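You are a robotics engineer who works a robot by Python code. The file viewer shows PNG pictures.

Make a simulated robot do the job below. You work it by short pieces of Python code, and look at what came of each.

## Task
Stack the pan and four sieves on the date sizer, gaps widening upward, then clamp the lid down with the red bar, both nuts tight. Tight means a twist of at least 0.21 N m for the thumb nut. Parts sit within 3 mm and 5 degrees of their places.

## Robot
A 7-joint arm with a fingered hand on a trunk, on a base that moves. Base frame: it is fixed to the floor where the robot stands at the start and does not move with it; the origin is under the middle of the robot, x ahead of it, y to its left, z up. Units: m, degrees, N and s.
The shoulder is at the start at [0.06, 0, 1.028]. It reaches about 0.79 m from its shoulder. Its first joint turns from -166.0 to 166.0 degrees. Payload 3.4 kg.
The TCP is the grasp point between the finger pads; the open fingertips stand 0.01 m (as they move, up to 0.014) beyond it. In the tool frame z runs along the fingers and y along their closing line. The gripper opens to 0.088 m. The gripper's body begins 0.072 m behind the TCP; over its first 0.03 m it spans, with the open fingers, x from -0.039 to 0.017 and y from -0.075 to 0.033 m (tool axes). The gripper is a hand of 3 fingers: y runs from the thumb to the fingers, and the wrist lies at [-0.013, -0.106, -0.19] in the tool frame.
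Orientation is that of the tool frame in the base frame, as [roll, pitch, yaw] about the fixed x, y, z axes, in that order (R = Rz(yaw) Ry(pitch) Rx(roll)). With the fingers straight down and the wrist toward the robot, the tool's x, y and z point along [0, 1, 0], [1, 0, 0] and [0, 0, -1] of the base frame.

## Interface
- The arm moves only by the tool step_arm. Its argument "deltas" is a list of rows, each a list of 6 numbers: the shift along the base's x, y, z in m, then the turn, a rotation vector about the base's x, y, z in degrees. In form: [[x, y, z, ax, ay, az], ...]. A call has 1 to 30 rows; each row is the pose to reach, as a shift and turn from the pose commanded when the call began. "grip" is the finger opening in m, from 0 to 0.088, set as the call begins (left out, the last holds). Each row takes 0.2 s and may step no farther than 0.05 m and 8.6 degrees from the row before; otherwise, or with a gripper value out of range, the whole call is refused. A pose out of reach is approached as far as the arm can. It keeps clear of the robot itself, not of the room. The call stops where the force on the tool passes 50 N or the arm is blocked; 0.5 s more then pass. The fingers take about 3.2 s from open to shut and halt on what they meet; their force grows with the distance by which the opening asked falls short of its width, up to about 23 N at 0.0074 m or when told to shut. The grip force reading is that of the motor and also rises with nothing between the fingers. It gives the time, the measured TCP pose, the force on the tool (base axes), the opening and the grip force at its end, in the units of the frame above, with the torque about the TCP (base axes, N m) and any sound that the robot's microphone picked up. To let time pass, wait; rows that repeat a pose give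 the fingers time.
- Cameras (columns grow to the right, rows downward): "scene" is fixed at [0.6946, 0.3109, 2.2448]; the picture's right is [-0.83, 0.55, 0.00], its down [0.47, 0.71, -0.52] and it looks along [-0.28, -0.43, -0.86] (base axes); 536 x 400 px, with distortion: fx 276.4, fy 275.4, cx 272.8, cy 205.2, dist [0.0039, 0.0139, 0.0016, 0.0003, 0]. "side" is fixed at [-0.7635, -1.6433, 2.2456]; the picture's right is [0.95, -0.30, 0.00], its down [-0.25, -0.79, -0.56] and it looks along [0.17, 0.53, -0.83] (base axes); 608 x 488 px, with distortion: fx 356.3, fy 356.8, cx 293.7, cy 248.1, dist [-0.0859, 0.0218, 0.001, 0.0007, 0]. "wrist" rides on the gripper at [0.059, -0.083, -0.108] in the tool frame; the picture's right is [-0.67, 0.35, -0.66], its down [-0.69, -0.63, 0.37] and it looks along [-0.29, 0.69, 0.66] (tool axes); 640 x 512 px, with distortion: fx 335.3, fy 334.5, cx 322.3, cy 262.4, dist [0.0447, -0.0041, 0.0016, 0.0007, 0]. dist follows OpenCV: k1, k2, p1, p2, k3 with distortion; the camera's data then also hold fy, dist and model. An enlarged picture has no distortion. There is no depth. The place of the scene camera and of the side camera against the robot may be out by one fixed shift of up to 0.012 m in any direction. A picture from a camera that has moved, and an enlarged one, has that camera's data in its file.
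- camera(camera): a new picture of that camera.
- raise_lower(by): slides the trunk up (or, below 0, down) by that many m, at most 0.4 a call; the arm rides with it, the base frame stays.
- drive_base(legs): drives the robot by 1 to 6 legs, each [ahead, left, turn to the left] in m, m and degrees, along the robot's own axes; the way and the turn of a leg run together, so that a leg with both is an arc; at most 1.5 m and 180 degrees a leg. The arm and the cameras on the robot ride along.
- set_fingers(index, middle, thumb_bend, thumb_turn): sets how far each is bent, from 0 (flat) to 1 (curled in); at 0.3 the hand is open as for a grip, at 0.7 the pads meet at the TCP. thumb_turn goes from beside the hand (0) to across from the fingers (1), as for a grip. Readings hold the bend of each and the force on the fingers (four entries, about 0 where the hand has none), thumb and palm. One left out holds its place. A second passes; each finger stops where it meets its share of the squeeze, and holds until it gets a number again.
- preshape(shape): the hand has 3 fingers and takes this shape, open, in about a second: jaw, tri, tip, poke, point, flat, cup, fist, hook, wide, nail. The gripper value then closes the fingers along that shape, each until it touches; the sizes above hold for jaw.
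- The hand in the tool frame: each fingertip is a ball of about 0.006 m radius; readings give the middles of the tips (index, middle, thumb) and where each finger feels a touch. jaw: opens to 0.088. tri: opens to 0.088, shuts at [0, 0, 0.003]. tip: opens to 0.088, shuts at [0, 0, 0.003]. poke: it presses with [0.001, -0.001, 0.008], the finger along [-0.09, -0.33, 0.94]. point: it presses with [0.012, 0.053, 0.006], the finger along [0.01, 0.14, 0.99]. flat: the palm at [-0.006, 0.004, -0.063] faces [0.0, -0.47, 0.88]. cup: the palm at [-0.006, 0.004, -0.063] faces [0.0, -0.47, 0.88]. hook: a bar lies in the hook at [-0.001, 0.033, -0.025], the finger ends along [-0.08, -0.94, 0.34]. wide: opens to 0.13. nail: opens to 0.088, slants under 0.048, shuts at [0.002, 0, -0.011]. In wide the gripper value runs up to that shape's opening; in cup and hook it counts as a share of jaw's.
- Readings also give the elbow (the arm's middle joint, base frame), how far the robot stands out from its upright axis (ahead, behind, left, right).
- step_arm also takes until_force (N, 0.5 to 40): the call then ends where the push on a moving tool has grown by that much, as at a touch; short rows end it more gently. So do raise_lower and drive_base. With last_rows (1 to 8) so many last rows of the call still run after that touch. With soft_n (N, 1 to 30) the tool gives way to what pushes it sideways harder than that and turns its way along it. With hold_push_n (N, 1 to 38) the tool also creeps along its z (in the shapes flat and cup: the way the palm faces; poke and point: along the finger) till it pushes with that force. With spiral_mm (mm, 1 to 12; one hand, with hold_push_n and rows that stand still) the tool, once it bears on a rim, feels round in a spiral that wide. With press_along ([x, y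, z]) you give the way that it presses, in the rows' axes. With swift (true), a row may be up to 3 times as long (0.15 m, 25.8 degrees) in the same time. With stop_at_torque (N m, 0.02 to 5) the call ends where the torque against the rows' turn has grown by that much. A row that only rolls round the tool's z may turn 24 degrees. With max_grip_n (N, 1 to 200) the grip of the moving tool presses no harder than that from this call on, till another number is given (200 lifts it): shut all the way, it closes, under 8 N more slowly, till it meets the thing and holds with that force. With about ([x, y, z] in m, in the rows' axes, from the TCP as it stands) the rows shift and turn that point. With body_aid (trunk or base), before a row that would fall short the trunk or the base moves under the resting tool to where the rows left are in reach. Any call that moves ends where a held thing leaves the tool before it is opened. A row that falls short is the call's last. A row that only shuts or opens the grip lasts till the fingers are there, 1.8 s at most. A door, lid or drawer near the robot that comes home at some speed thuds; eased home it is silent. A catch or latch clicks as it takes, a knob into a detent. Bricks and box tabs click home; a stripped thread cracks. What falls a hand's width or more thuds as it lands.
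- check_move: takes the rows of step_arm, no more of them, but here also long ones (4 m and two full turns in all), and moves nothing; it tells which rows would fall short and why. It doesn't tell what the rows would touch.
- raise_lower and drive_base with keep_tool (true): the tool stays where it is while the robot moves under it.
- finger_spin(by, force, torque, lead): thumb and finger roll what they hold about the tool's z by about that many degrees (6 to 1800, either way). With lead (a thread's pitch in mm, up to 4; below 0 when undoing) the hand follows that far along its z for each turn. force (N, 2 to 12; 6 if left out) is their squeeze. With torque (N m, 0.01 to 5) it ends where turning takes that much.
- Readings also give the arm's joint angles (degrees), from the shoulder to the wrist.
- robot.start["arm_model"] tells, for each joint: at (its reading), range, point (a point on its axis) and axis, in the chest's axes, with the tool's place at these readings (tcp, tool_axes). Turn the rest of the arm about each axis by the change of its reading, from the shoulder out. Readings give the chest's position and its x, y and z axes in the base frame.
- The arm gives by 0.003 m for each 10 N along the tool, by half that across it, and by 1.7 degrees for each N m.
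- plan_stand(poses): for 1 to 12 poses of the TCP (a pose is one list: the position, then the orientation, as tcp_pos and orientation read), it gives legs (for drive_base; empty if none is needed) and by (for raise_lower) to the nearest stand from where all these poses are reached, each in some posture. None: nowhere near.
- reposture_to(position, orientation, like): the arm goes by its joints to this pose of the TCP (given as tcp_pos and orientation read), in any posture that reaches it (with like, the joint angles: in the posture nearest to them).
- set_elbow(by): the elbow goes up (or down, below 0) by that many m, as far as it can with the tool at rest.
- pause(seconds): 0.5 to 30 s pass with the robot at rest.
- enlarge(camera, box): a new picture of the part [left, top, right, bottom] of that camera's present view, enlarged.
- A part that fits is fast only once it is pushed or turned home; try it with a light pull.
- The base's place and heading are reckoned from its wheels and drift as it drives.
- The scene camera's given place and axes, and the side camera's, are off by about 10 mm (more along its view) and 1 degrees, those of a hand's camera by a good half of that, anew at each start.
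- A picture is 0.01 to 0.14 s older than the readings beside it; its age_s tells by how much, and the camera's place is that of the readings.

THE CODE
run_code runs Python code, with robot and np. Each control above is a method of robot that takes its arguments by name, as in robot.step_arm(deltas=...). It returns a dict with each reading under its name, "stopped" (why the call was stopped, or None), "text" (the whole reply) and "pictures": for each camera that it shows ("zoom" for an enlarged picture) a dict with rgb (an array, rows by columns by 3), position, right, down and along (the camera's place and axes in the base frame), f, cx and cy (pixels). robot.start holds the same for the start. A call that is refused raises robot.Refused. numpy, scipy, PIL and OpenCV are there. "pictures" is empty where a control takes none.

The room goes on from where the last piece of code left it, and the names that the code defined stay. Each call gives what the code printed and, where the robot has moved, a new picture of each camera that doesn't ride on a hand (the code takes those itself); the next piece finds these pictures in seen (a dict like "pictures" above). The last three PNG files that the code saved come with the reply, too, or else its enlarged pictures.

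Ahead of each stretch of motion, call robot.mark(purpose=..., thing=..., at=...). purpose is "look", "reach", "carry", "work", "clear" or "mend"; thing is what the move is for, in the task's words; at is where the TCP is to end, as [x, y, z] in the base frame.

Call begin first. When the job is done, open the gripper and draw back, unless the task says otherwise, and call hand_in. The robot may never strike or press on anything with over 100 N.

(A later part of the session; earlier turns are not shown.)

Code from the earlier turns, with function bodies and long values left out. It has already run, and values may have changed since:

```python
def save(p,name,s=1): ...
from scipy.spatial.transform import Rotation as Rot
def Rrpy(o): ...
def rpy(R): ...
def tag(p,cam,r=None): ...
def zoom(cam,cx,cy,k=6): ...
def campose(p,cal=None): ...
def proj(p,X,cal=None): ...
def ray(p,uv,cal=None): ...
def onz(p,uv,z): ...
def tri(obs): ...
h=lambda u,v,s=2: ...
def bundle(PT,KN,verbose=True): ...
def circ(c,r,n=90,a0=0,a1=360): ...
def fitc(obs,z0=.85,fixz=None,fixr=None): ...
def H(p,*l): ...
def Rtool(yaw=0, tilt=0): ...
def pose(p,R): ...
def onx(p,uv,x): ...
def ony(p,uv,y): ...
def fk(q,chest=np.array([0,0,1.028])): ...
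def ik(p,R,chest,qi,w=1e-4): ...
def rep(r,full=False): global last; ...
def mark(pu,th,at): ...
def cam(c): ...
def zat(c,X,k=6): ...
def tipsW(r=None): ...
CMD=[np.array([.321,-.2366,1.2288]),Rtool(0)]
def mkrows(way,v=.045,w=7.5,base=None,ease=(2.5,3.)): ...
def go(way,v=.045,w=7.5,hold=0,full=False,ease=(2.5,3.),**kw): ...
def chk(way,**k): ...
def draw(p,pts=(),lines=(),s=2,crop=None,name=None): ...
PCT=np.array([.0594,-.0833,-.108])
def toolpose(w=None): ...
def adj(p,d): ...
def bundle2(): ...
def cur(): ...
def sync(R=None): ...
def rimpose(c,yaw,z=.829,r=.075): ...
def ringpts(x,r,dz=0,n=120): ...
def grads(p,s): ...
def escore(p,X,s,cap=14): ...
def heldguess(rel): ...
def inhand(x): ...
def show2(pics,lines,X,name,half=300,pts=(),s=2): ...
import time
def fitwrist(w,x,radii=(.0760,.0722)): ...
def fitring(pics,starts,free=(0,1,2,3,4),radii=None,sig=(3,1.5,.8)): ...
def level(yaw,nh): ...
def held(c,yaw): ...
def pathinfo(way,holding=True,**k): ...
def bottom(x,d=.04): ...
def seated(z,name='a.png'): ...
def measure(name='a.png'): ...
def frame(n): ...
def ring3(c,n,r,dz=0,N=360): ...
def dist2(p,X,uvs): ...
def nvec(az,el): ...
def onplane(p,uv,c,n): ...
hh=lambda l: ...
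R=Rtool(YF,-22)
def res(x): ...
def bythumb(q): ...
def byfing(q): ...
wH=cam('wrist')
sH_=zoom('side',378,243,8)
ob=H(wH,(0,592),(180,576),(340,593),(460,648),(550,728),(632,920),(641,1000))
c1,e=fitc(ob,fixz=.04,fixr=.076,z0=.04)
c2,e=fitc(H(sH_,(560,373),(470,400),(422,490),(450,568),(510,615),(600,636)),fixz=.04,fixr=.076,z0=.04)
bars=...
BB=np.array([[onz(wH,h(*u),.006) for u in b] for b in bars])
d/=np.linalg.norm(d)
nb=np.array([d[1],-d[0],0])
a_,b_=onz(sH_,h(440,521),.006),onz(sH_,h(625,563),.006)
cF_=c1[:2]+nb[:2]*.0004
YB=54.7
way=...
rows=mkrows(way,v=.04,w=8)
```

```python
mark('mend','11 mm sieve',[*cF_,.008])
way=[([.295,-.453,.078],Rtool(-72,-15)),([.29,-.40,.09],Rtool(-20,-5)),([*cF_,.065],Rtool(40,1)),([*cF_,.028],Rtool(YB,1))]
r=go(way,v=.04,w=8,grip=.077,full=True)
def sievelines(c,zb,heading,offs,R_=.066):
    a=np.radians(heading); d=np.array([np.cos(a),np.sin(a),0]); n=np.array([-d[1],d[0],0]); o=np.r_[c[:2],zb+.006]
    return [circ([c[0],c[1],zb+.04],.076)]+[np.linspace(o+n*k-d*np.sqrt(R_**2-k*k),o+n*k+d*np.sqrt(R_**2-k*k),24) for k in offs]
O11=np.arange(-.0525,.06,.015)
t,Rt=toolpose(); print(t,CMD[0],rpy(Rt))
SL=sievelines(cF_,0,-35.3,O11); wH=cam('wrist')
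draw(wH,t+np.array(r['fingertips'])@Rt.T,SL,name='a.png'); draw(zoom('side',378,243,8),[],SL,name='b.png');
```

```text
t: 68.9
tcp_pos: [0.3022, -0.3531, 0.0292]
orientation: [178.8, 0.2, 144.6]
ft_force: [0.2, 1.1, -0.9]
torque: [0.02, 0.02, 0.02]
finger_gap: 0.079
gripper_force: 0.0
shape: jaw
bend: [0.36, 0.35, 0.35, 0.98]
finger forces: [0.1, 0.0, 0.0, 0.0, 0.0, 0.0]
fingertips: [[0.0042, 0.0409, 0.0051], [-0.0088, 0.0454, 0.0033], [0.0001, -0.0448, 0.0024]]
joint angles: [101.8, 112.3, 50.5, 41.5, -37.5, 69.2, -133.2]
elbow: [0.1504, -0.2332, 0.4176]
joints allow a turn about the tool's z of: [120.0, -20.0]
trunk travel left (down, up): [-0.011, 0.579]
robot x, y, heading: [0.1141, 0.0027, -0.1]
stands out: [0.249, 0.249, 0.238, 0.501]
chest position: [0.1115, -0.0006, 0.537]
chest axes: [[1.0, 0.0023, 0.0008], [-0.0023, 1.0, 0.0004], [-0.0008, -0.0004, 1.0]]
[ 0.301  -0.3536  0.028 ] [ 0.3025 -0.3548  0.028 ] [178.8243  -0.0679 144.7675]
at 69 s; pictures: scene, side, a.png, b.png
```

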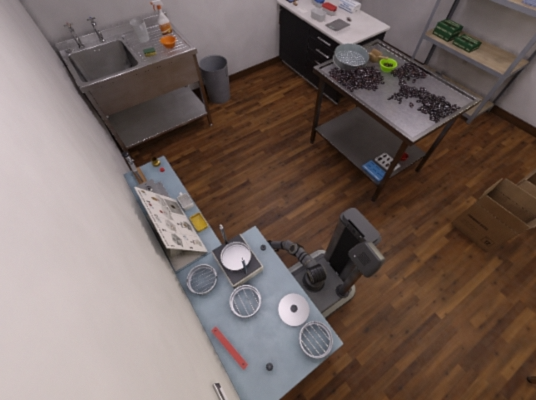

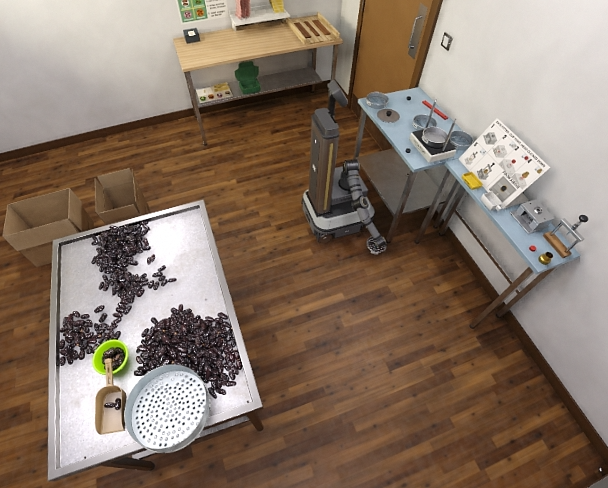

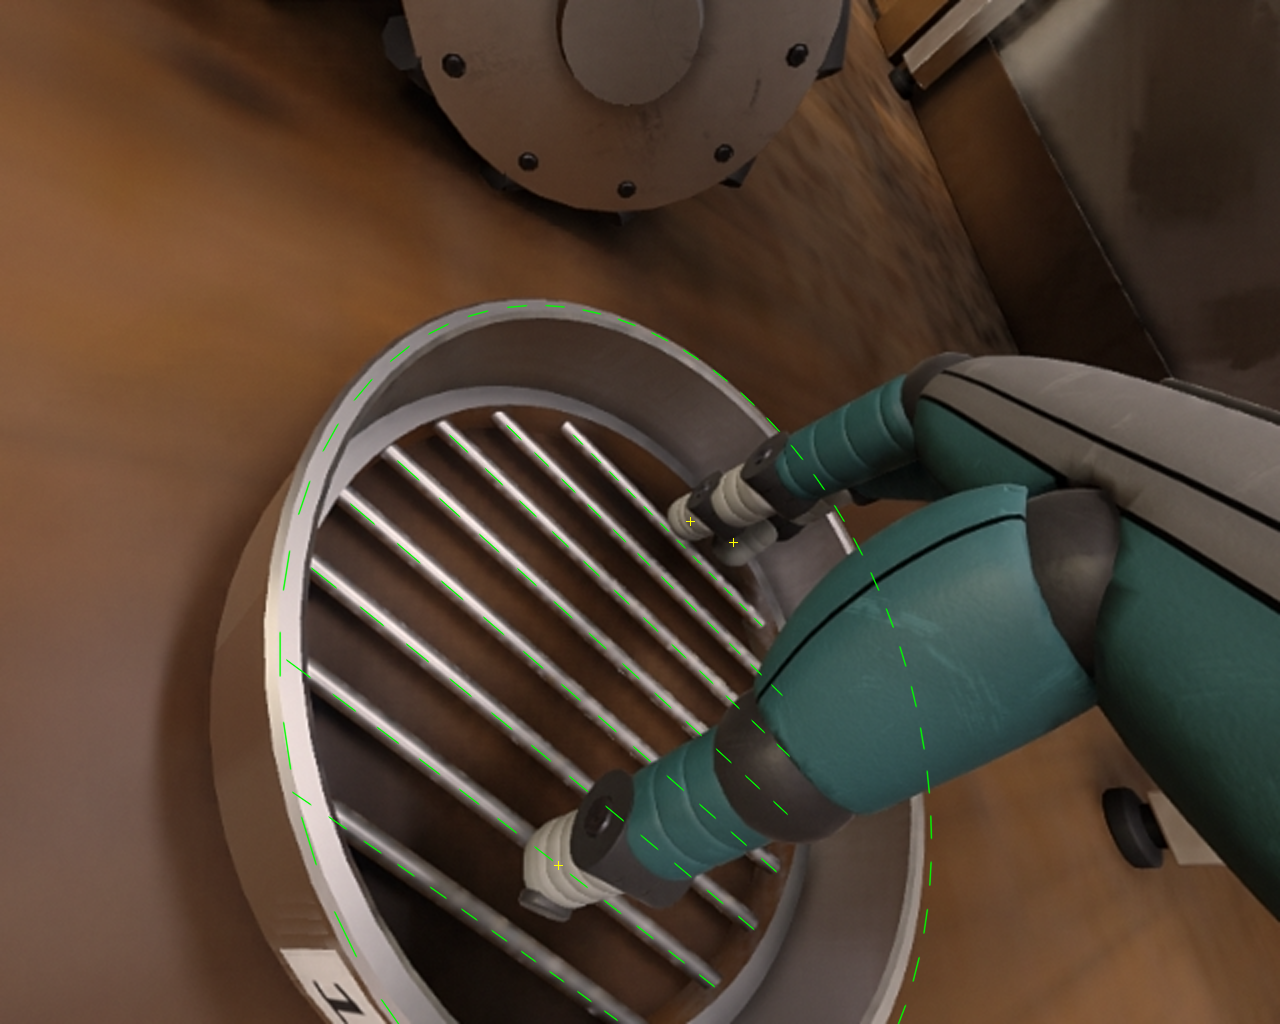

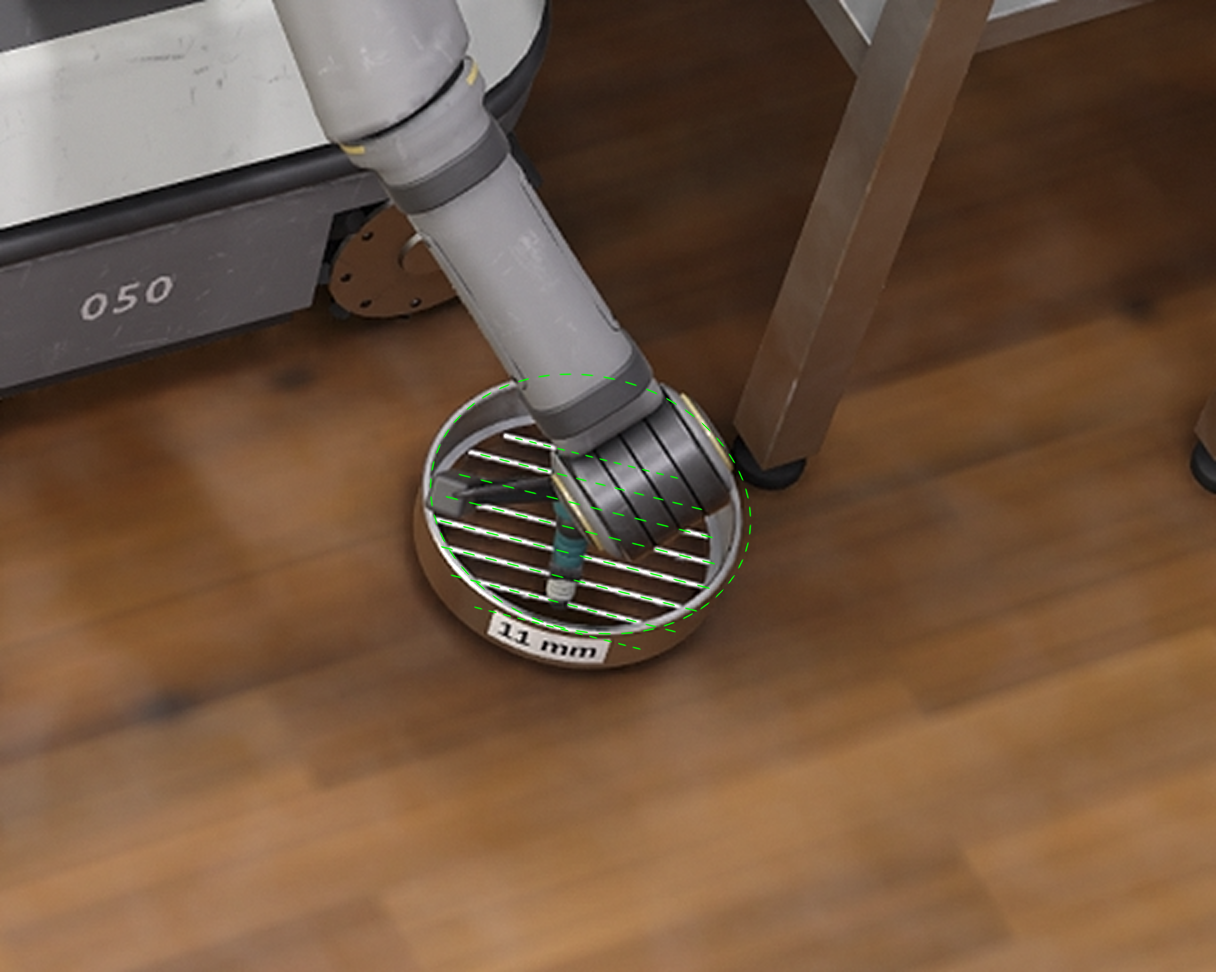

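```python
r=rep(robot.set_fingers(index=.32)); print(r['fingertips'],r['bend'])
p=CMD[0]+CMD[1][:,0]*.001; p[2]=.006
r=go([(p,CMD[1])],v=.004,ease=(1,2),until_force=8,full=True)
t,Rt=toolpose(); print(t,t+np.array(r['fingertips'])@Rt.T)
draw(cam('wrist'),[],[],name='a.png');
```

```text
t 69.8 stop None p [0.3024, -0.3531, 0.0289] o [178.9, 0.1, 144.6] F [-0.3, -0.1, -0.1] T [-0.01, 0.05, -0.02] gap 0.0767 gf 0.0 q [101.9, 112.2, 50.5, 41.7, -37.6, 69.0, -133.1] {}
[[0.0051, 0.0466, 0.0029], [-0.0088, 0.0454, 0.0033], [0.0001, -0.0448, 0.0024]] [0.32, 0.35, 0.35, 0.98]
t: 71.6
tcp_pos: [0.3015, -0.3551, 0.0163]
orientation: [179.2, 0.1, 144.6]
ft_force: [0.4, -0.4, 2.3]
torque: [-0.06, 0.05, -0.05]
finger_gap: 0.0771
gripper_force: 0.6
shape: fingers
bend: [0.32, 0.35, 0.35, 0.98]
finger forces: [0.0, 0.1, 0.0, 0.0, 1.9, 0.1]
fingertips: [[0.0051, 0.0466, 0.0029], [-0.0088, 0.0454, 0.0033], [0.0001, -0.0448, 0.0024]]
touch: [-, -, [0.0032, -0.0516, 0.0076]]
joint angles: [98.9, 115.1, 51.0, 35.4, -36.8, 70.1, -135.2]
elbow: [0.1637, -0.2256, 0.4053]
joints allow a turn about the tool's z of: [120.0, -10.0]
trunk travel left (down, up): [-0.011, 0.579]
robot x, y, heading: [0.1141, 0.0027, -0.1]
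stands out: [0.249, 0.249, 0.238, 0.5]
chest position: [0.1115, -0.0005, 0.5369]
chest axes: [[1.0, 0.0023, 0.0009], [-0.0023, 1.0, 0.0003], [-0.0009, -0.0003, 1.0]]
stopped in row 6: the force on the tool changed by as much as was asked; the commanded pose now lies on the row's line, as far along as the tool got
[ 0.3019 -0.3546  0.0165] [[ 0.3247 -0.3136  0.0143]
 [ 0.3354 -0.3226  0.0139]
 [ 0.276  -0.3911  0.0134]]
at 72 s; pictures: scene, side, a.png
```

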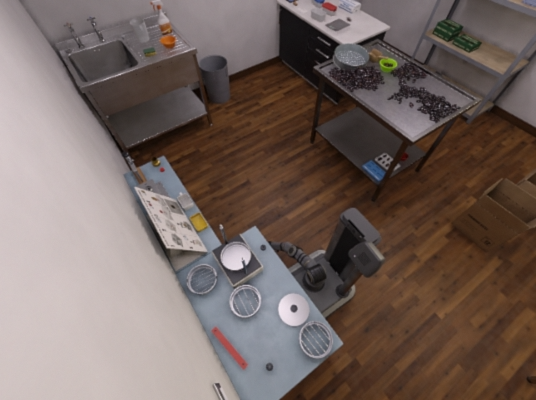

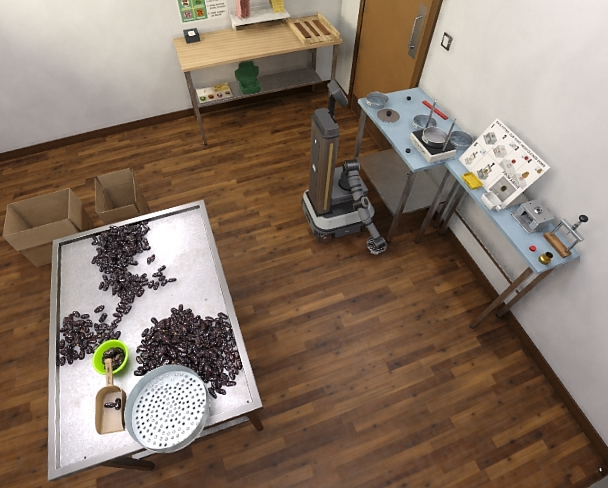

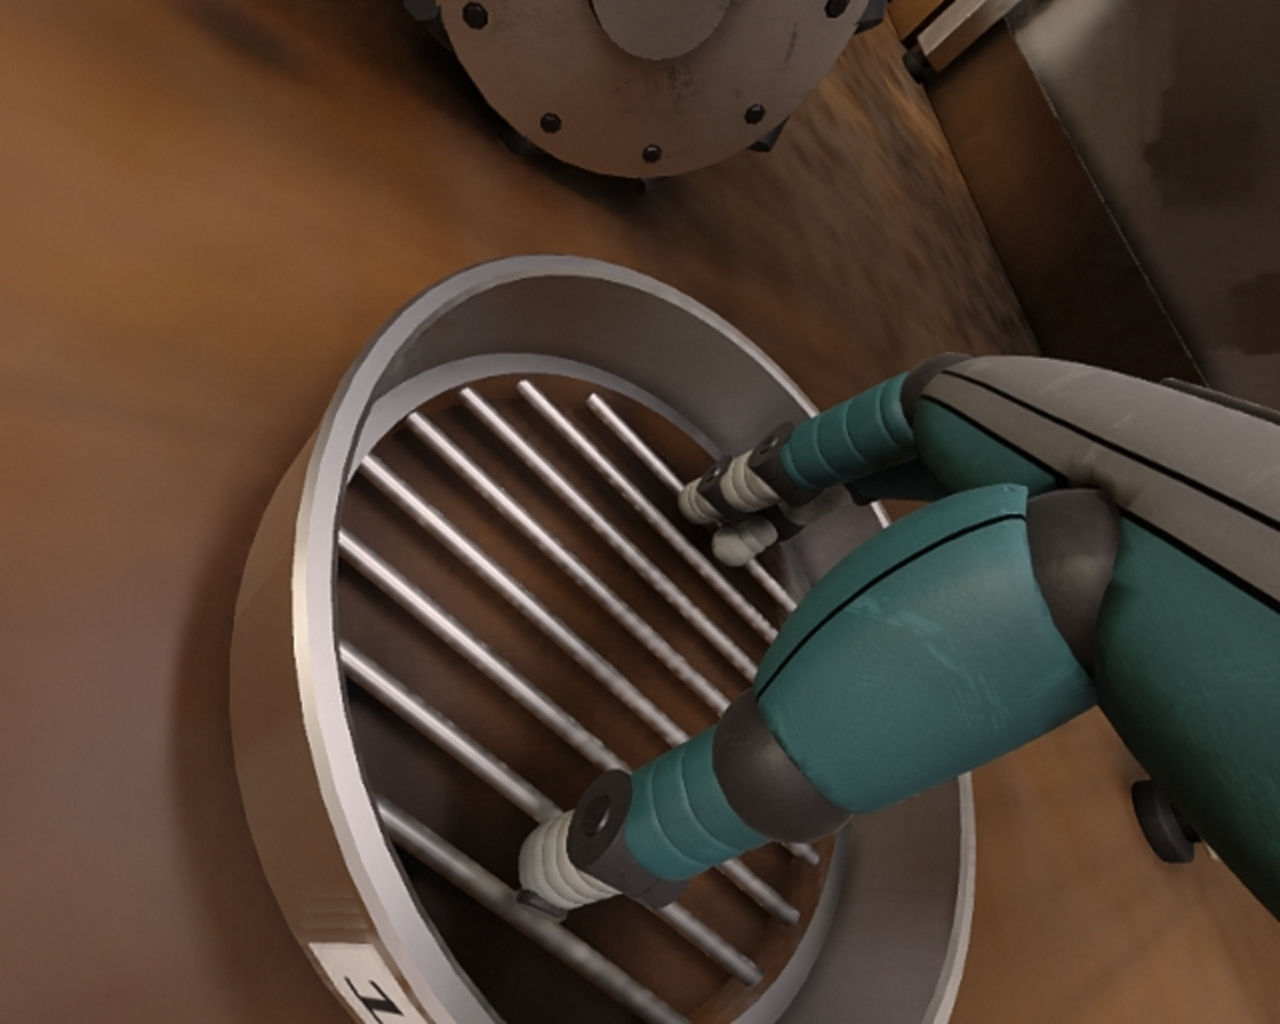

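```python
r=rep(robot.set_fingers(index=.352,middle=.372,thumb_bend=.372)); print(r['fingertips'],r['bend'],r['finger forces'],r.get('touch'))
p=CMD[0].copy(); p[2]=.008
r=go([(p,CMD[1])],v=.0015,ease=(1,1),until_force=14,full=True)
t,Rt=toolpose(); print(t,t+np.array(r['fingertips'])@Rt.T)
save(zoom('wrist',320,345,2),'a.png',2)
```

```text
t 72.9 stop None p [0.3015, -0.3552, 0.0163] o [179.0, 0.1, 144.5] F [0.3, 0.3, -0.2] T [0.01, 0.0, 0.04] gap 0.0783 gf 0.0 q [98.6, 115.5, 51.2, 34.5, -36.6, 70.7, -135.6] {}
[[0.0051, 0.0466, 0.0029], [-0.0093, 0.0428, 0.0024], [-0.0007, -0.0456, 0.0025]] [0.32, 0.37, 0.11, 0.99] [0.0, 0.0, 0.0, 0.1, 0.1, 0.0] None
t: 74.3
tcp_pos: [0.3011, -0.3547, 0.016]
orientation: [179.3, 0.2, 144.6]
ft_force: [1.1, -0.1, 3.4]
torque: [-0.09, 0.03, 0.02]
finger_gap: 0.0722
gripper_force: 1.3
shape: fingers
bend: [0.31, 0.38, 0.4, 1.0]
finger forces: [0.2, 0.6, 0.1, 0.0, 2.5, 0.1]
fingertips: [[0.0047, 0.0479, 0.0029], [-0.0091, 0.0411, 0.003], [-0.0049, -0.0376, 0.0012]]
touch: [-, [-0.0088, 0.0394, 0.0079], [-0.0053, -0.0386, 0.0072]]
joint angles: [98.4, 115.5, 51.0, 34.2, -36.5, 70.4, -135.7]
elbow: [0.1641, -0.2265, 0.4049]
joints allow a turn about the tool's z of: [120.0, -10.0]
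trunk travel left (down, up): [-0.011, 0.579]
robot x, y, heading: [0.1141, 0.0027, -0.1]
stands out: [0.249, 0.249, 0.238, 0.5]
chest position: [0.1115, -0.0005, 0.5368]
chest axes: [[1.0, 0.0023, 0.0009], [-0.0023, 1.0, 0.0002], [-0.0009, -0.0002, 1.0]]
stopped in row 5: the force on the tool changed by as much as was asked; the commanded pose now lies on the row's line, as far along as the tool got
[ 0.3019 -0.3556  0.0148] [[ 0.3258 -0.3138  0.0127]
 [ 0.3331 -0.3273  0.0125]
 [ 0.2841 -0.3891  0.0131]]
at 74 s; pictures: scene, side, a.png
```

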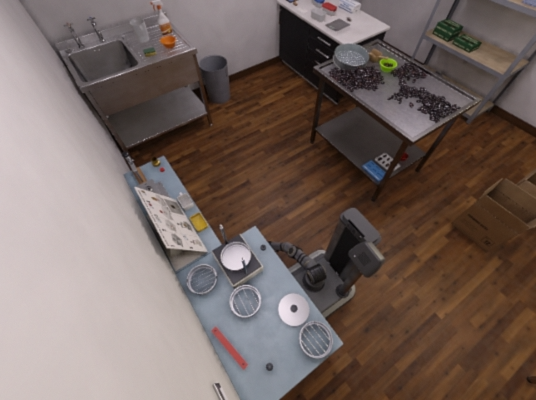

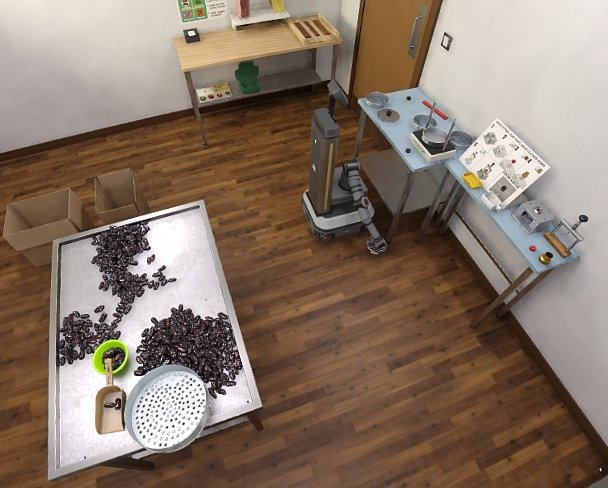

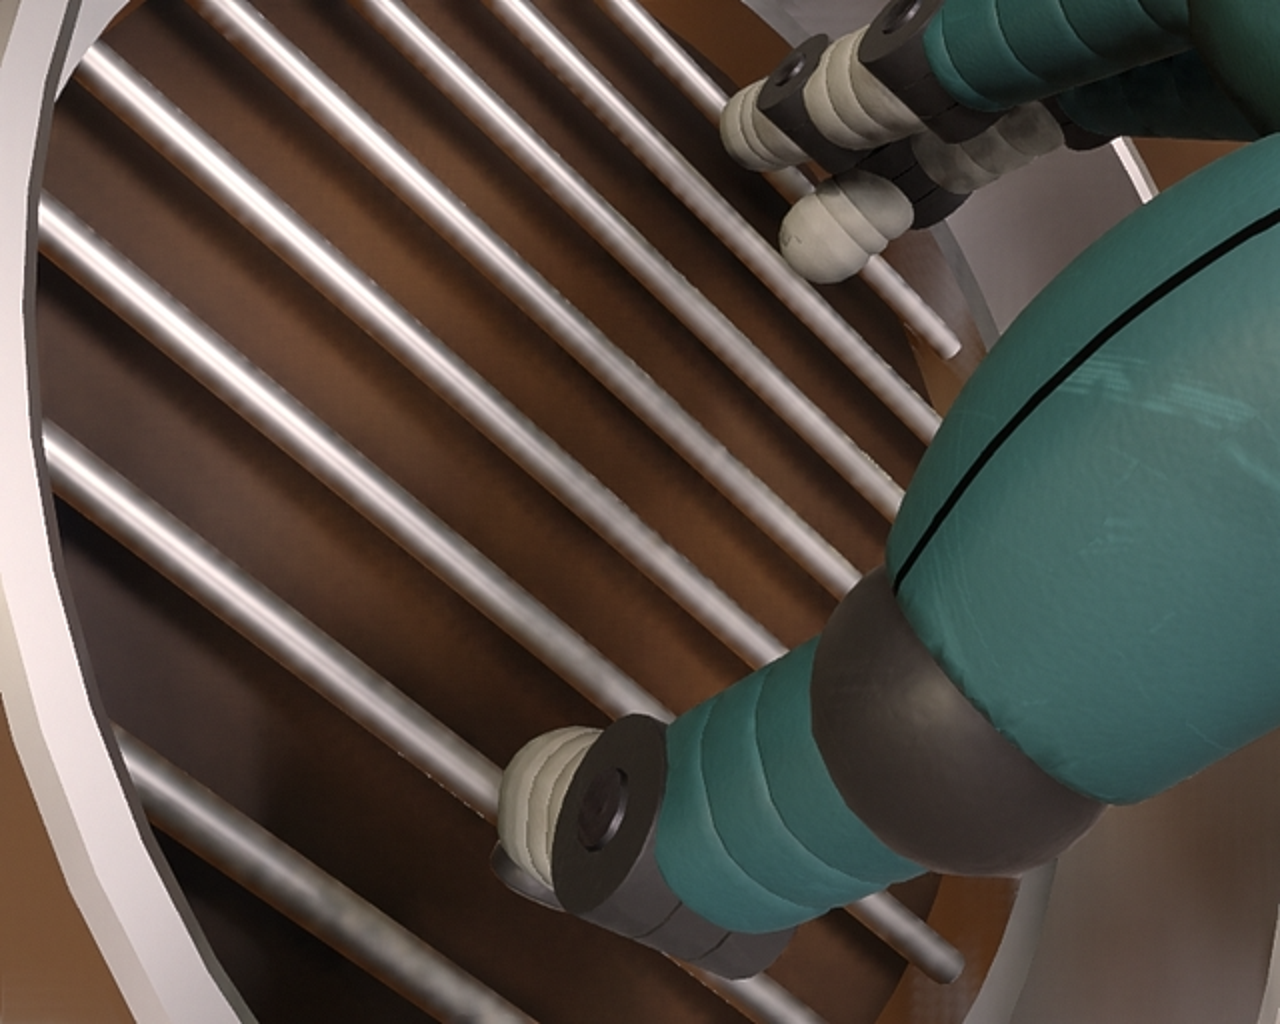

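```python
CMD[1]=Rtool(YB,1); p=CMD[0]+[0,0,.006]
r=go([(p,CMD[1])],v=.006)
r=rep(robot.preshape(shape='jaw')); print(r['fingertips'],r['bend'])
r=go([(p,CMD[1])],grip=.073); print(r['fingertips'],r['bend'])
t,Rt=toolpose(); print(t,(t-np.r_[cF_,0])@Rt)
draw(zoom('wrist',320,345,2),t+np.array(r['fingertips'])@Rt.T,SL,name='a.png');
```

```text
t 75.4 stop stopped in row 3: the held thing left the tool; the commanded pose is now the measured one p [0.3025, -0.3547, 0.0198] o [179.0, 0.1, 144.7] F [-0.8, 0.0, -0.2] T [-0.03, 0.0, 0.03] gap 0.0756 gf 0.1 q [99.9, 114.1, 50.6, 37.5, -36.7, 69.8, -134.7] {}
t 76.3 stop None p [0.3025, -0.3546, 0.0197] o [178.8, 0.0, 144.6] F [0.1, 0.2, -0.6] T [-0.01, -0.01, 0.04] gap 0.087 gf 0.2 q [99.9, 114.1, 50.6, 37.3, -36.6, 69.9, -134.8] {}
[[0.0041, 0.0479, 0.0031], [-0.0092, 0.0499, 0.0033], [-0.0005, -0.0512, 0.0014]] [0.31, 0.3, 0.3, 0.97]
t 77.0 stop None p [0.3002, -0.3564, 0.0226] o [178.8, 0.0, 144.6] F [0.0, -0.1, -0.2] T [0.0, -0.01, 0.03] gap 0.0777 gf 0.1 q [99.4, 114.3, 50.8, 36.3, -36.4, 70.5, -135.0] {}
[[0.0052, 0.0397, 0.0051], [-0.0088, 0.0436, 0.0028], [0.0, -0.0436, 0.0027]] [0.36, 0.36, 0.36, 0.98]
[ 0.3022 -0.358   0.0213] [-0.0015 -0.0024 -0.0213]
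at 77 s; pictures: scene, side, a.png
```

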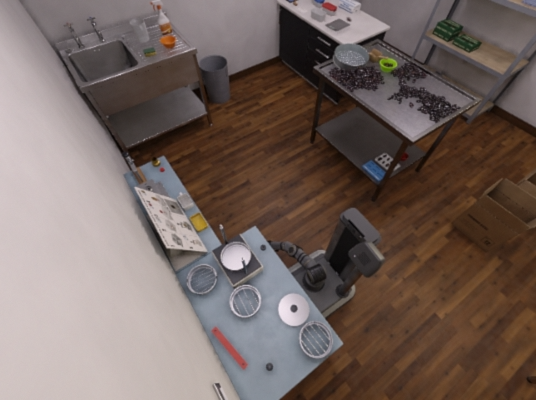

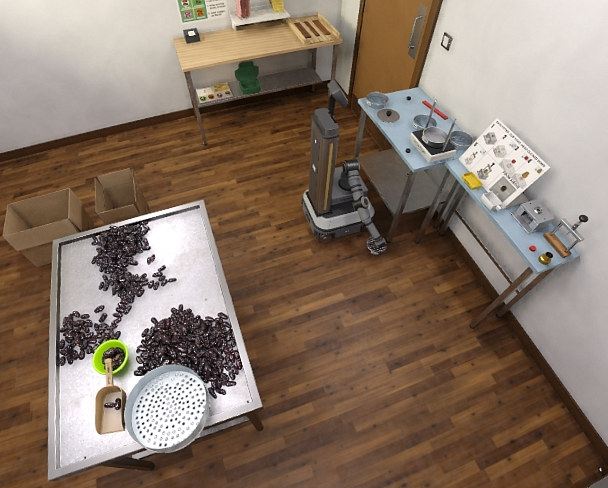

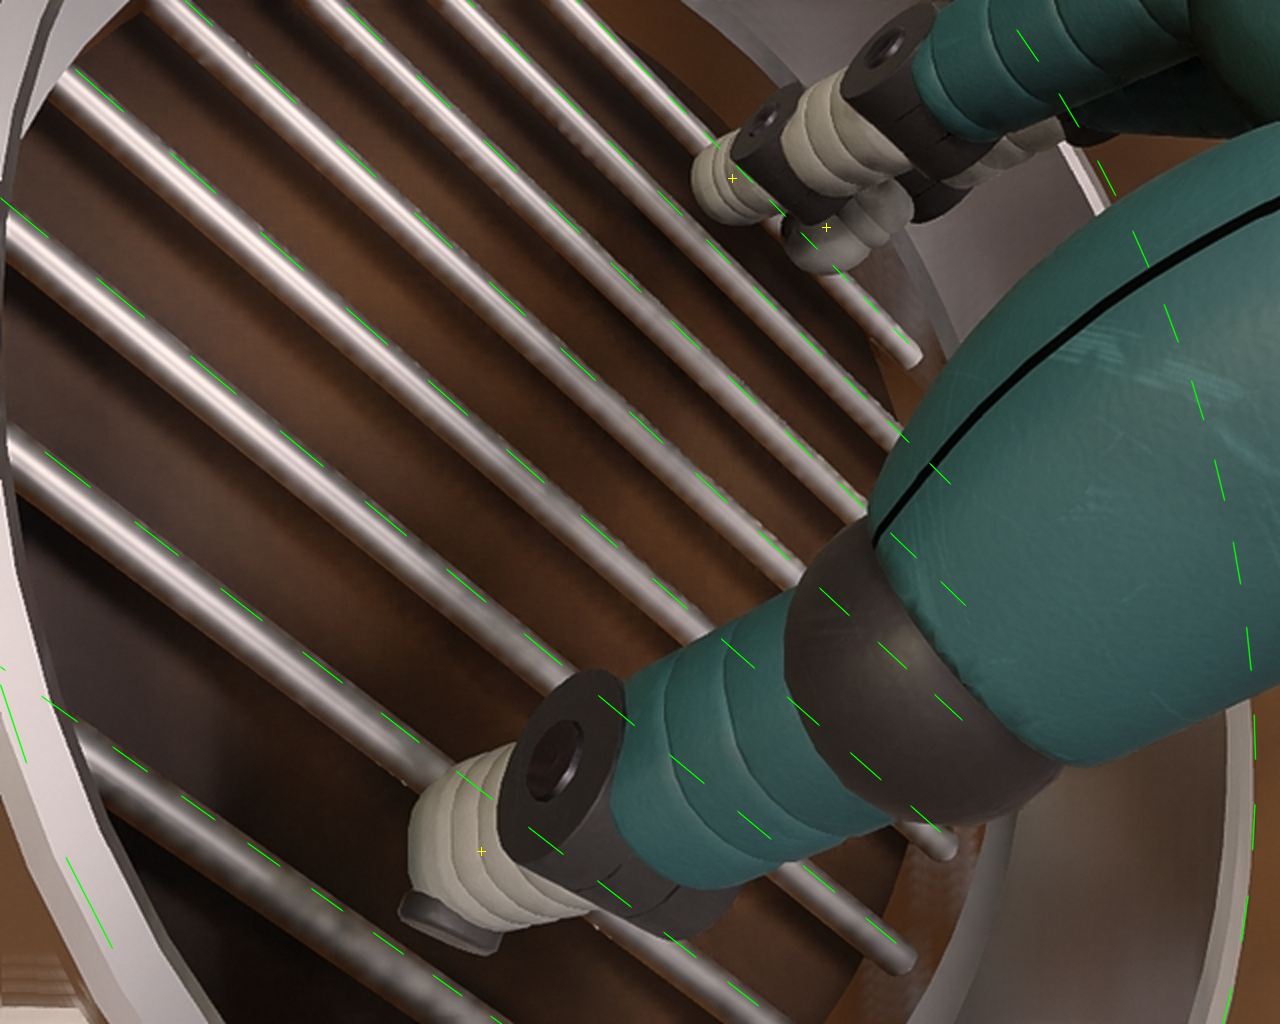

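```python
r=rep(robot.set_fingers(index=.332)); print(r['fingertips'],r['bend'])
p=CMD[0]+CMD[1][:,1]*.0012+CMD[1][:,0]*.002+[0,0,-.006]
r=go([(p,CMD[1])],v=.004,ease=(1,1)); print(r['finger forces'],r.get('touch'))
r=rep(robot.step_arm(deltas=[[0]*6]*5,hold_push_n=14),True); sync(Rtool(YB,1))
t,Rt=toolpose(); print(t,(t-np.r_[cF_,0])@Rt,t+np.array(r['fingertips'])@Rt.T)
draw(zoom('wrist',320,345,2),t+np.array(r['fingertips'])@Rt.T,SL,name='a.png');
```

```text
t 78.0 stop None p [0.3003, -0.3564, 0.0226] o [178.8, 0.0, 144.6] F [-0.8, -0.9, -0.7] T [0.0, -0.01, 0.02] gap 0.0723 gf 0.0 q [99.4, 114.3, 50.8, 36.3, -36.4, 70.5, -135.0] {}
[[0.0047, 0.0442, 0.0031], [-0.0088, 0.0436, 0.0028], [-0.0001, -0.0428, 0.0034]] [0.34, 0.37, 0.36, 0.98]
t 78.8 stop None p [0.3013, -0.3541, 0.0168] o [178.8, 0.0, 144.8] F [0.2, -1.0, 1.1] T [-0.04, 0.03, 0.02] gap 0.0725 gf 0.7 q [98.8, 115.3, 50.8, 34.9, -36.3, 70.5, -135.7] {}
[0.0, 0.0, 0.1, 0.0, 1.1, 0.2] [None, None, [0.0005, -0.0414, 0.0073]]
t: 80.4
tcp_pos: [0.3008, -0.3553, 0.0082]
orientation: [179.0, 0.2, 144.4]
ft_force: [-1.6, -1.0, 10.4]
mean force: [-0.43, -0.4, 7.06]
torque: [-0.07, 0.01, 0.01]
finger_gap: 0.0739
gripper_force: 15.4
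shape: fingers
bend: [0.33, 0.36, 0.36, 0.98]
finger forces: [6.0, 7.0, 0.0, 0.0, 16.6, 0.0]
fingertips: [[0.0059, 0.0448, 0.0037], [-0.0089, 0.0436, 0.0024], [0.0001, -0.0443, 0.003]]
touch: [[0.003, 0.0466, 0.004], [-0.0097, 0.0459, 0.002], [0.0025, -0.0466, 0.0016]]
joint angles: [95.8, 118.0, 51.7, 28.4, -35.4, 72.3, -137.9]
elbow: [0.1791, -0.2224, 0.3973]
joints allow a turn about the tool's z of: [120.0, 0.0]
trunk travel left (down, up): [-0.011, 0.579]
robot x, y, heading: [0.114, 0.0027, -0.1]
stands out: [0.249, 0.249, 0.238, 0.5]
chest position: [0.1114, -0.0003, 0.5371]
chest axes: [[1.0, 0.0023, 0.0011], [-0.0023, 1.0, -0.0002], [-0.0011, 0.0002, 1.0]]
[ 0.3011 -0.3565  0.009 ] [ 0.0001 -0.002  -0.0091] [[ 0.3223 -0.3165  0.0061]
 [ 0.3336 -0.3261  0.0074]
 [ 0.2754 -0.3925  0.0053]]
at 80 s; pictures: scene, side, a.png
```

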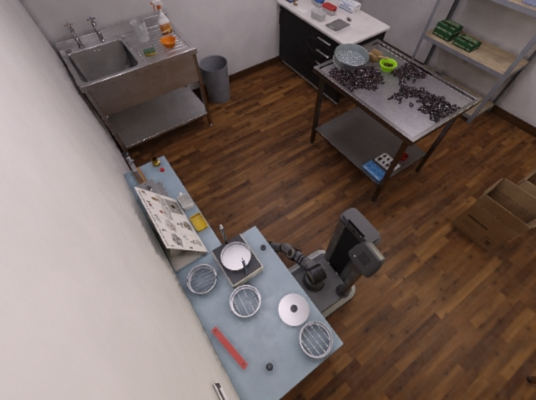

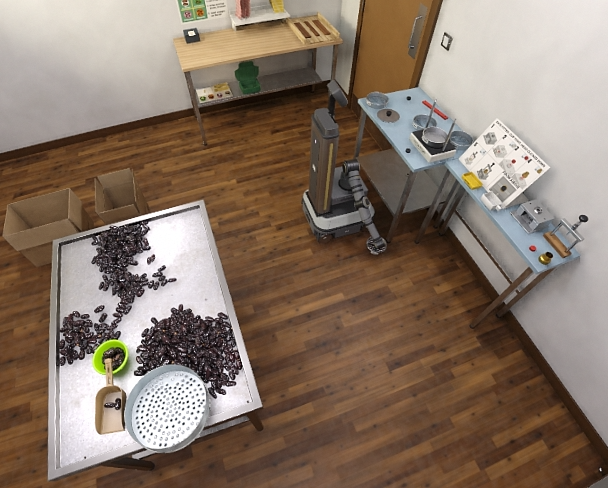

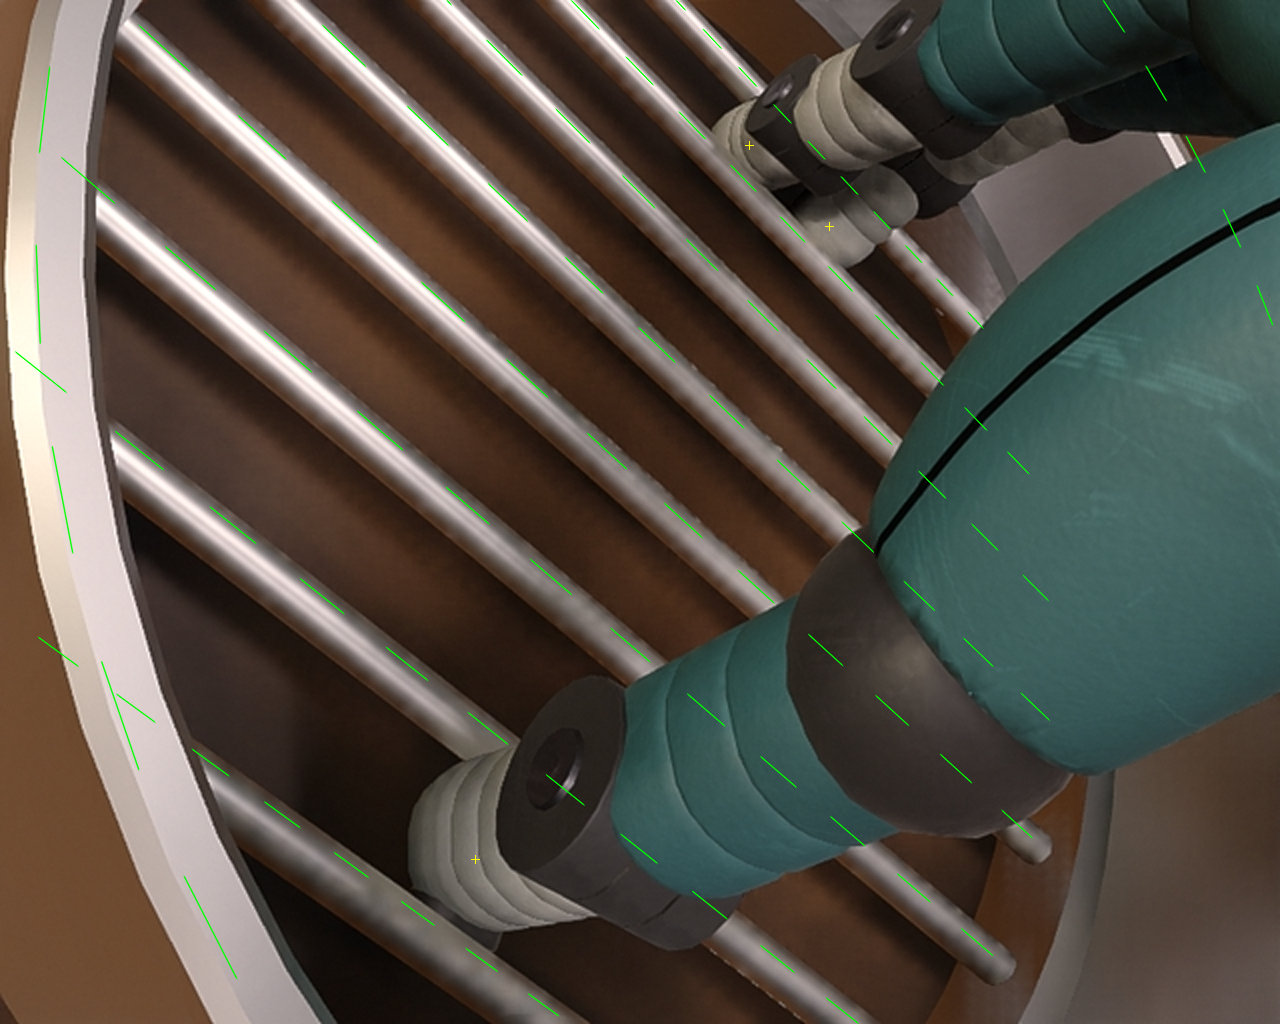

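```python
r=go([(CMD[0],CMD[1])],grip=.06,max_grip_n=16); print(r['fingertips'],r['finger forces'],r.get('touch'),r['bend'])
r=go([(CMD[0]+[-.004,-.002,.028],CMD[1])],v=.008,hold=2,full=True)
t,Rt=toolpose(); print(t)
ch=np.array([.002,.001,-.031]); nh=Rtool(0,1).T@[0,0,1.]
cc=t+Rt@ch; SL=sievelines(cc,cc[2]-.04,-35.3,O11)
draw(cam('wrist'),[],SL,name='a.png'); draw(zoom('side',378,243,8),[],SL[:1],name='b.png');
```

```text
t 81.1 stop None p [0.3008, -0.3552, 0.0083] o [178.9, 0.3, 144.5] F [-1.1, -0.5, 10.6] T [-0.04, 0.02, 0.01] gap 0.0773 gf 15.4 q [95.8, 118.0, 51.8, 28.3, -35.4, 72.4, -137.9] {}
[[0.0044, 0.0432, 0.0043], [-0.0091, 0.0431, 0.0034], [0.0004, -0.0441, 0.0027]] [9.1, 6.3, 0.0, 0.0, 16.3, 0.1] [[0.0054, 0.0387, 0.0016], [-0.0104, 0.0408, 0.0044], [0.001, -0.0412, 0.0024]] [0.34, 0.36, 0.36, 0.98]
t: 82.5
tcp_pos: [0.2966, -0.356, 0.0322]
orientation: [179.0, 0.2, 144.6]
ft_force: [0.3, 0.0, 0.1]
torque: [-0.02, 0.0, 0.0]
finger_gap: 0.0583
gripper_force: 0.1
shape: jaw
bend: [0.43, 0.44, 0.44, 0.99]
finger forces: [0.0, 0.0, 0.0, 0.0, 0.0, 0.1]
fingertips: [[0.0049, 0.0354, 0.003], [-0.0092, 0.0345, 0.003], [-0.0009, -0.035, 0.003]]
joint angles: [102.5, 111.2, 49.3, 42.7, -36.5, 68.9, -133.5]
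elbow: [0.1486, -0.2345, 0.4242]
joints allow a turn about the tool's z of: [120.0, -30.0]
trunk travel left (down, up): [-0.011, 0.579]
robot x, y, heading: [0.1141, 0.0027, -0.1]
stands out: [0.249, 0.249, 0.238, 0.502]
chest position: [0.1115, -0.0006, 0.537]
chest axes: [[1.0, 0.0023, 0.0009], [-0.0023, 1.0, 0.0004], [-0.0009, -0.0004, 1.0]]
stopped in row 6: the held thing left the tool; the commanded pose is now the measured one
[ 0.2966 -0.3559  0.0298]
at 82 s; pictures: scene, side, a.png, b.png
```

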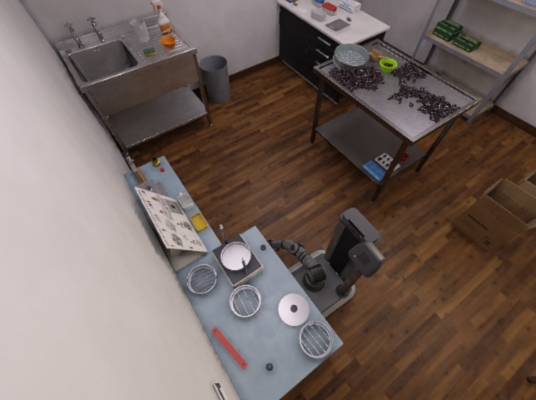

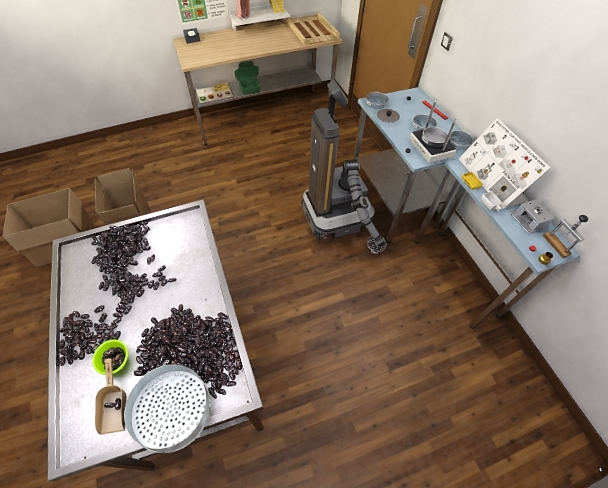

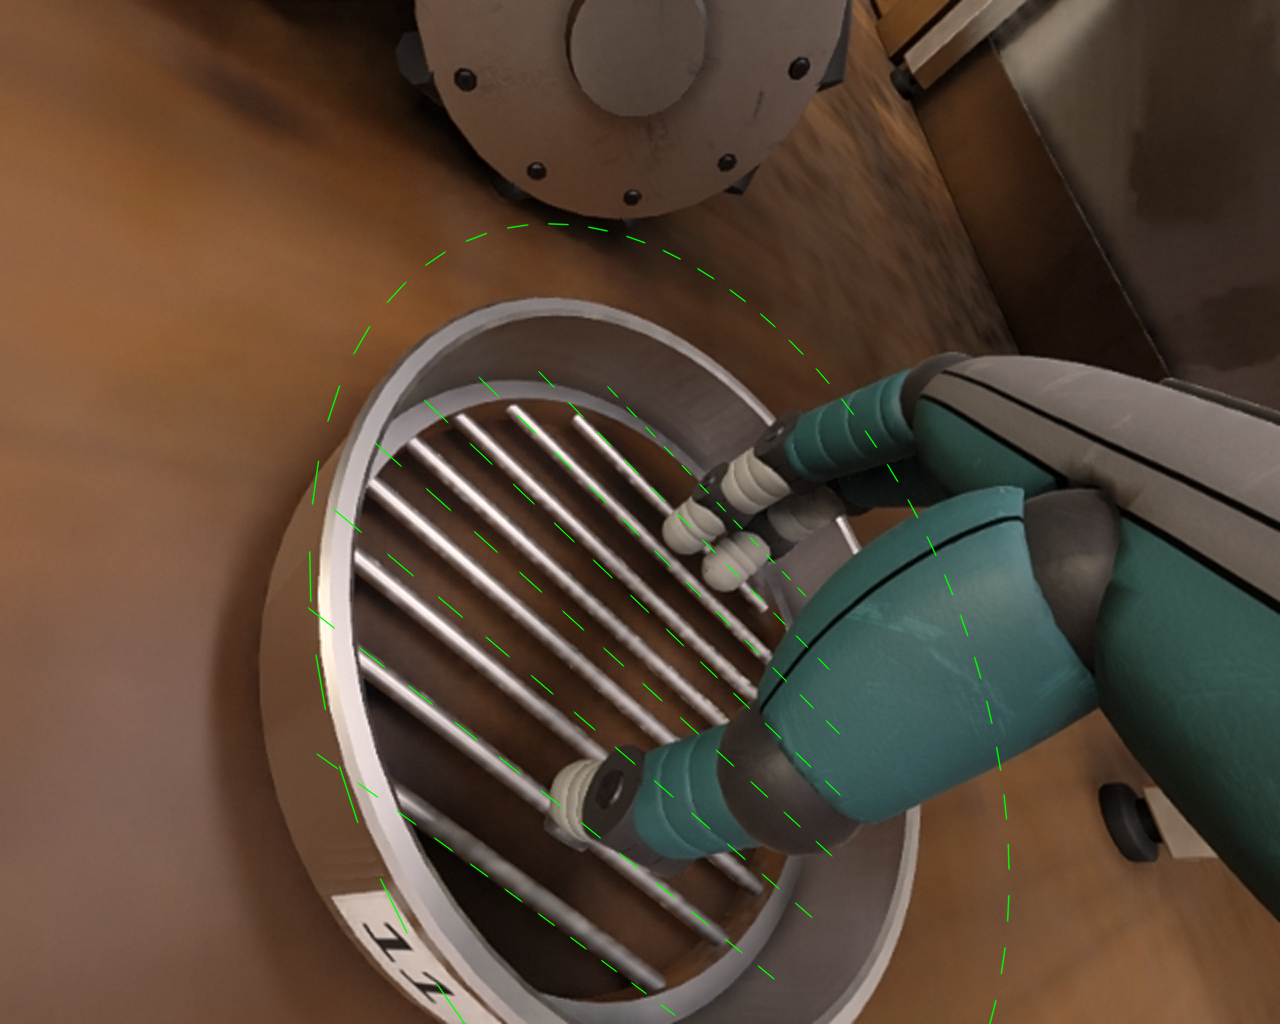

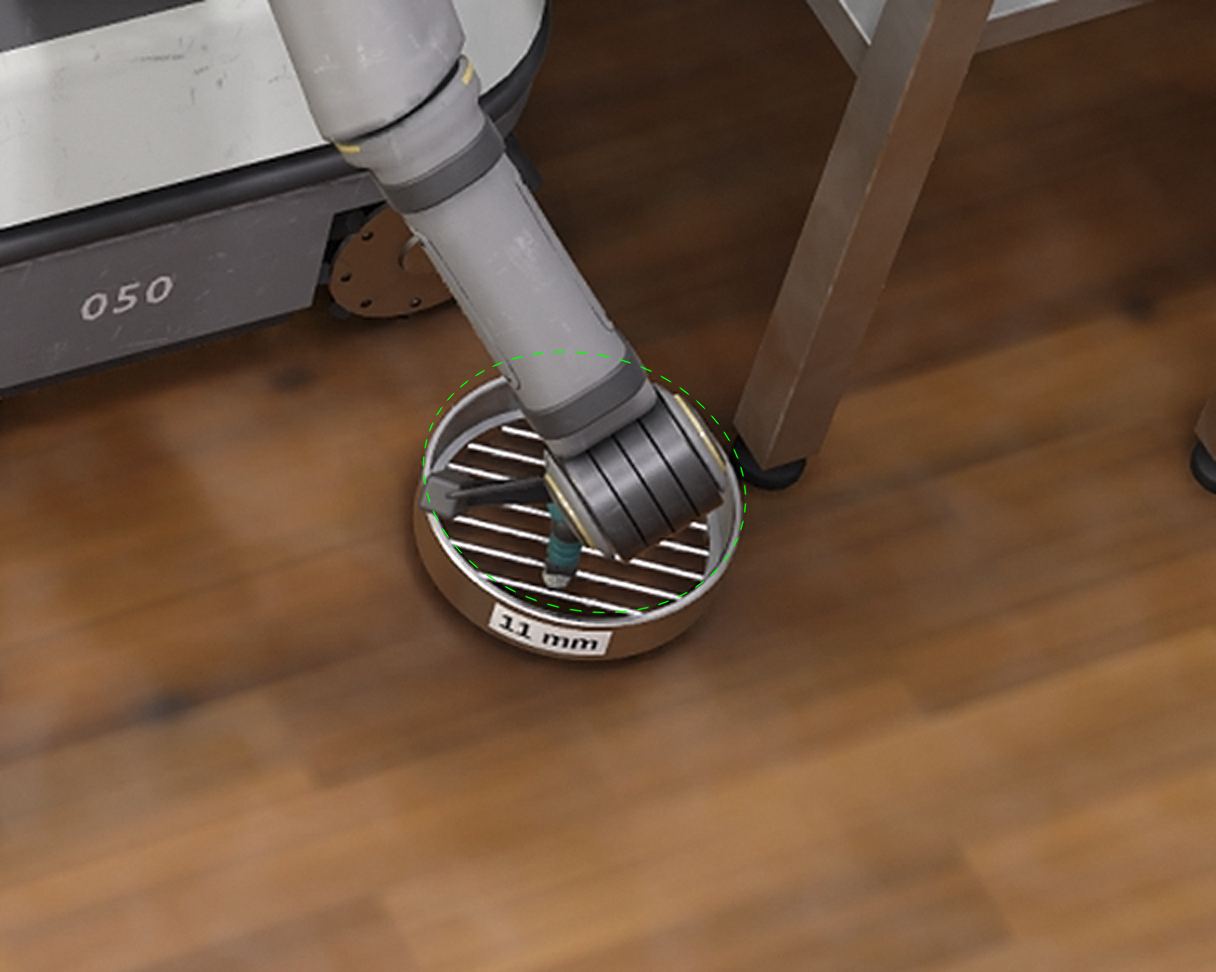

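```python
time.sleep(1)
wH=cam('wrist'); sH_=zoom('side',378,243,8)
x,sc_=fitring([wH],[np.r_[cF_+[dx,dy],.04,0,0] for dx in(-.003,.003) for dy in (0,.005)],free=(0,1),sig=(2,1)); print(x,sc_)
x2,sc_=fitring([sH_],[x],free=(0,1),sig=(2,1)); print(x2,sc_)
draw(wH,[],[ringpts(x,.076)],name='a.png');
cF_=x[:2]; T3=27; Y=-2
gp=rimpose(cF_,Y,.027,.0745); sync(CMD[1])
way=[(CMD[0]+[-.002,0,.035],Rtool(48,3)),([.26,-.352,.078],Rtool(20,16)),(gp+[0,0,.04],Rtool(Y,T3)),(gp,Rtool(Y,T3))]
chk(way,v=.03)
```

```text
[ 0.303  -0.3498  0.04    0.      0.    ] 0.427
[ 0.3007 -0.3497  0.04    0.      0.    ] 0.747
12 rows: every row is in reach
fingertips at the last pose, as now bent (base frame): [[0.262, -0.342, 0.042], [0.261, -0.356, 0.042], [0.199, -0.344, 0.01]]
at 82 s; pictures: scene, side, a.png
```

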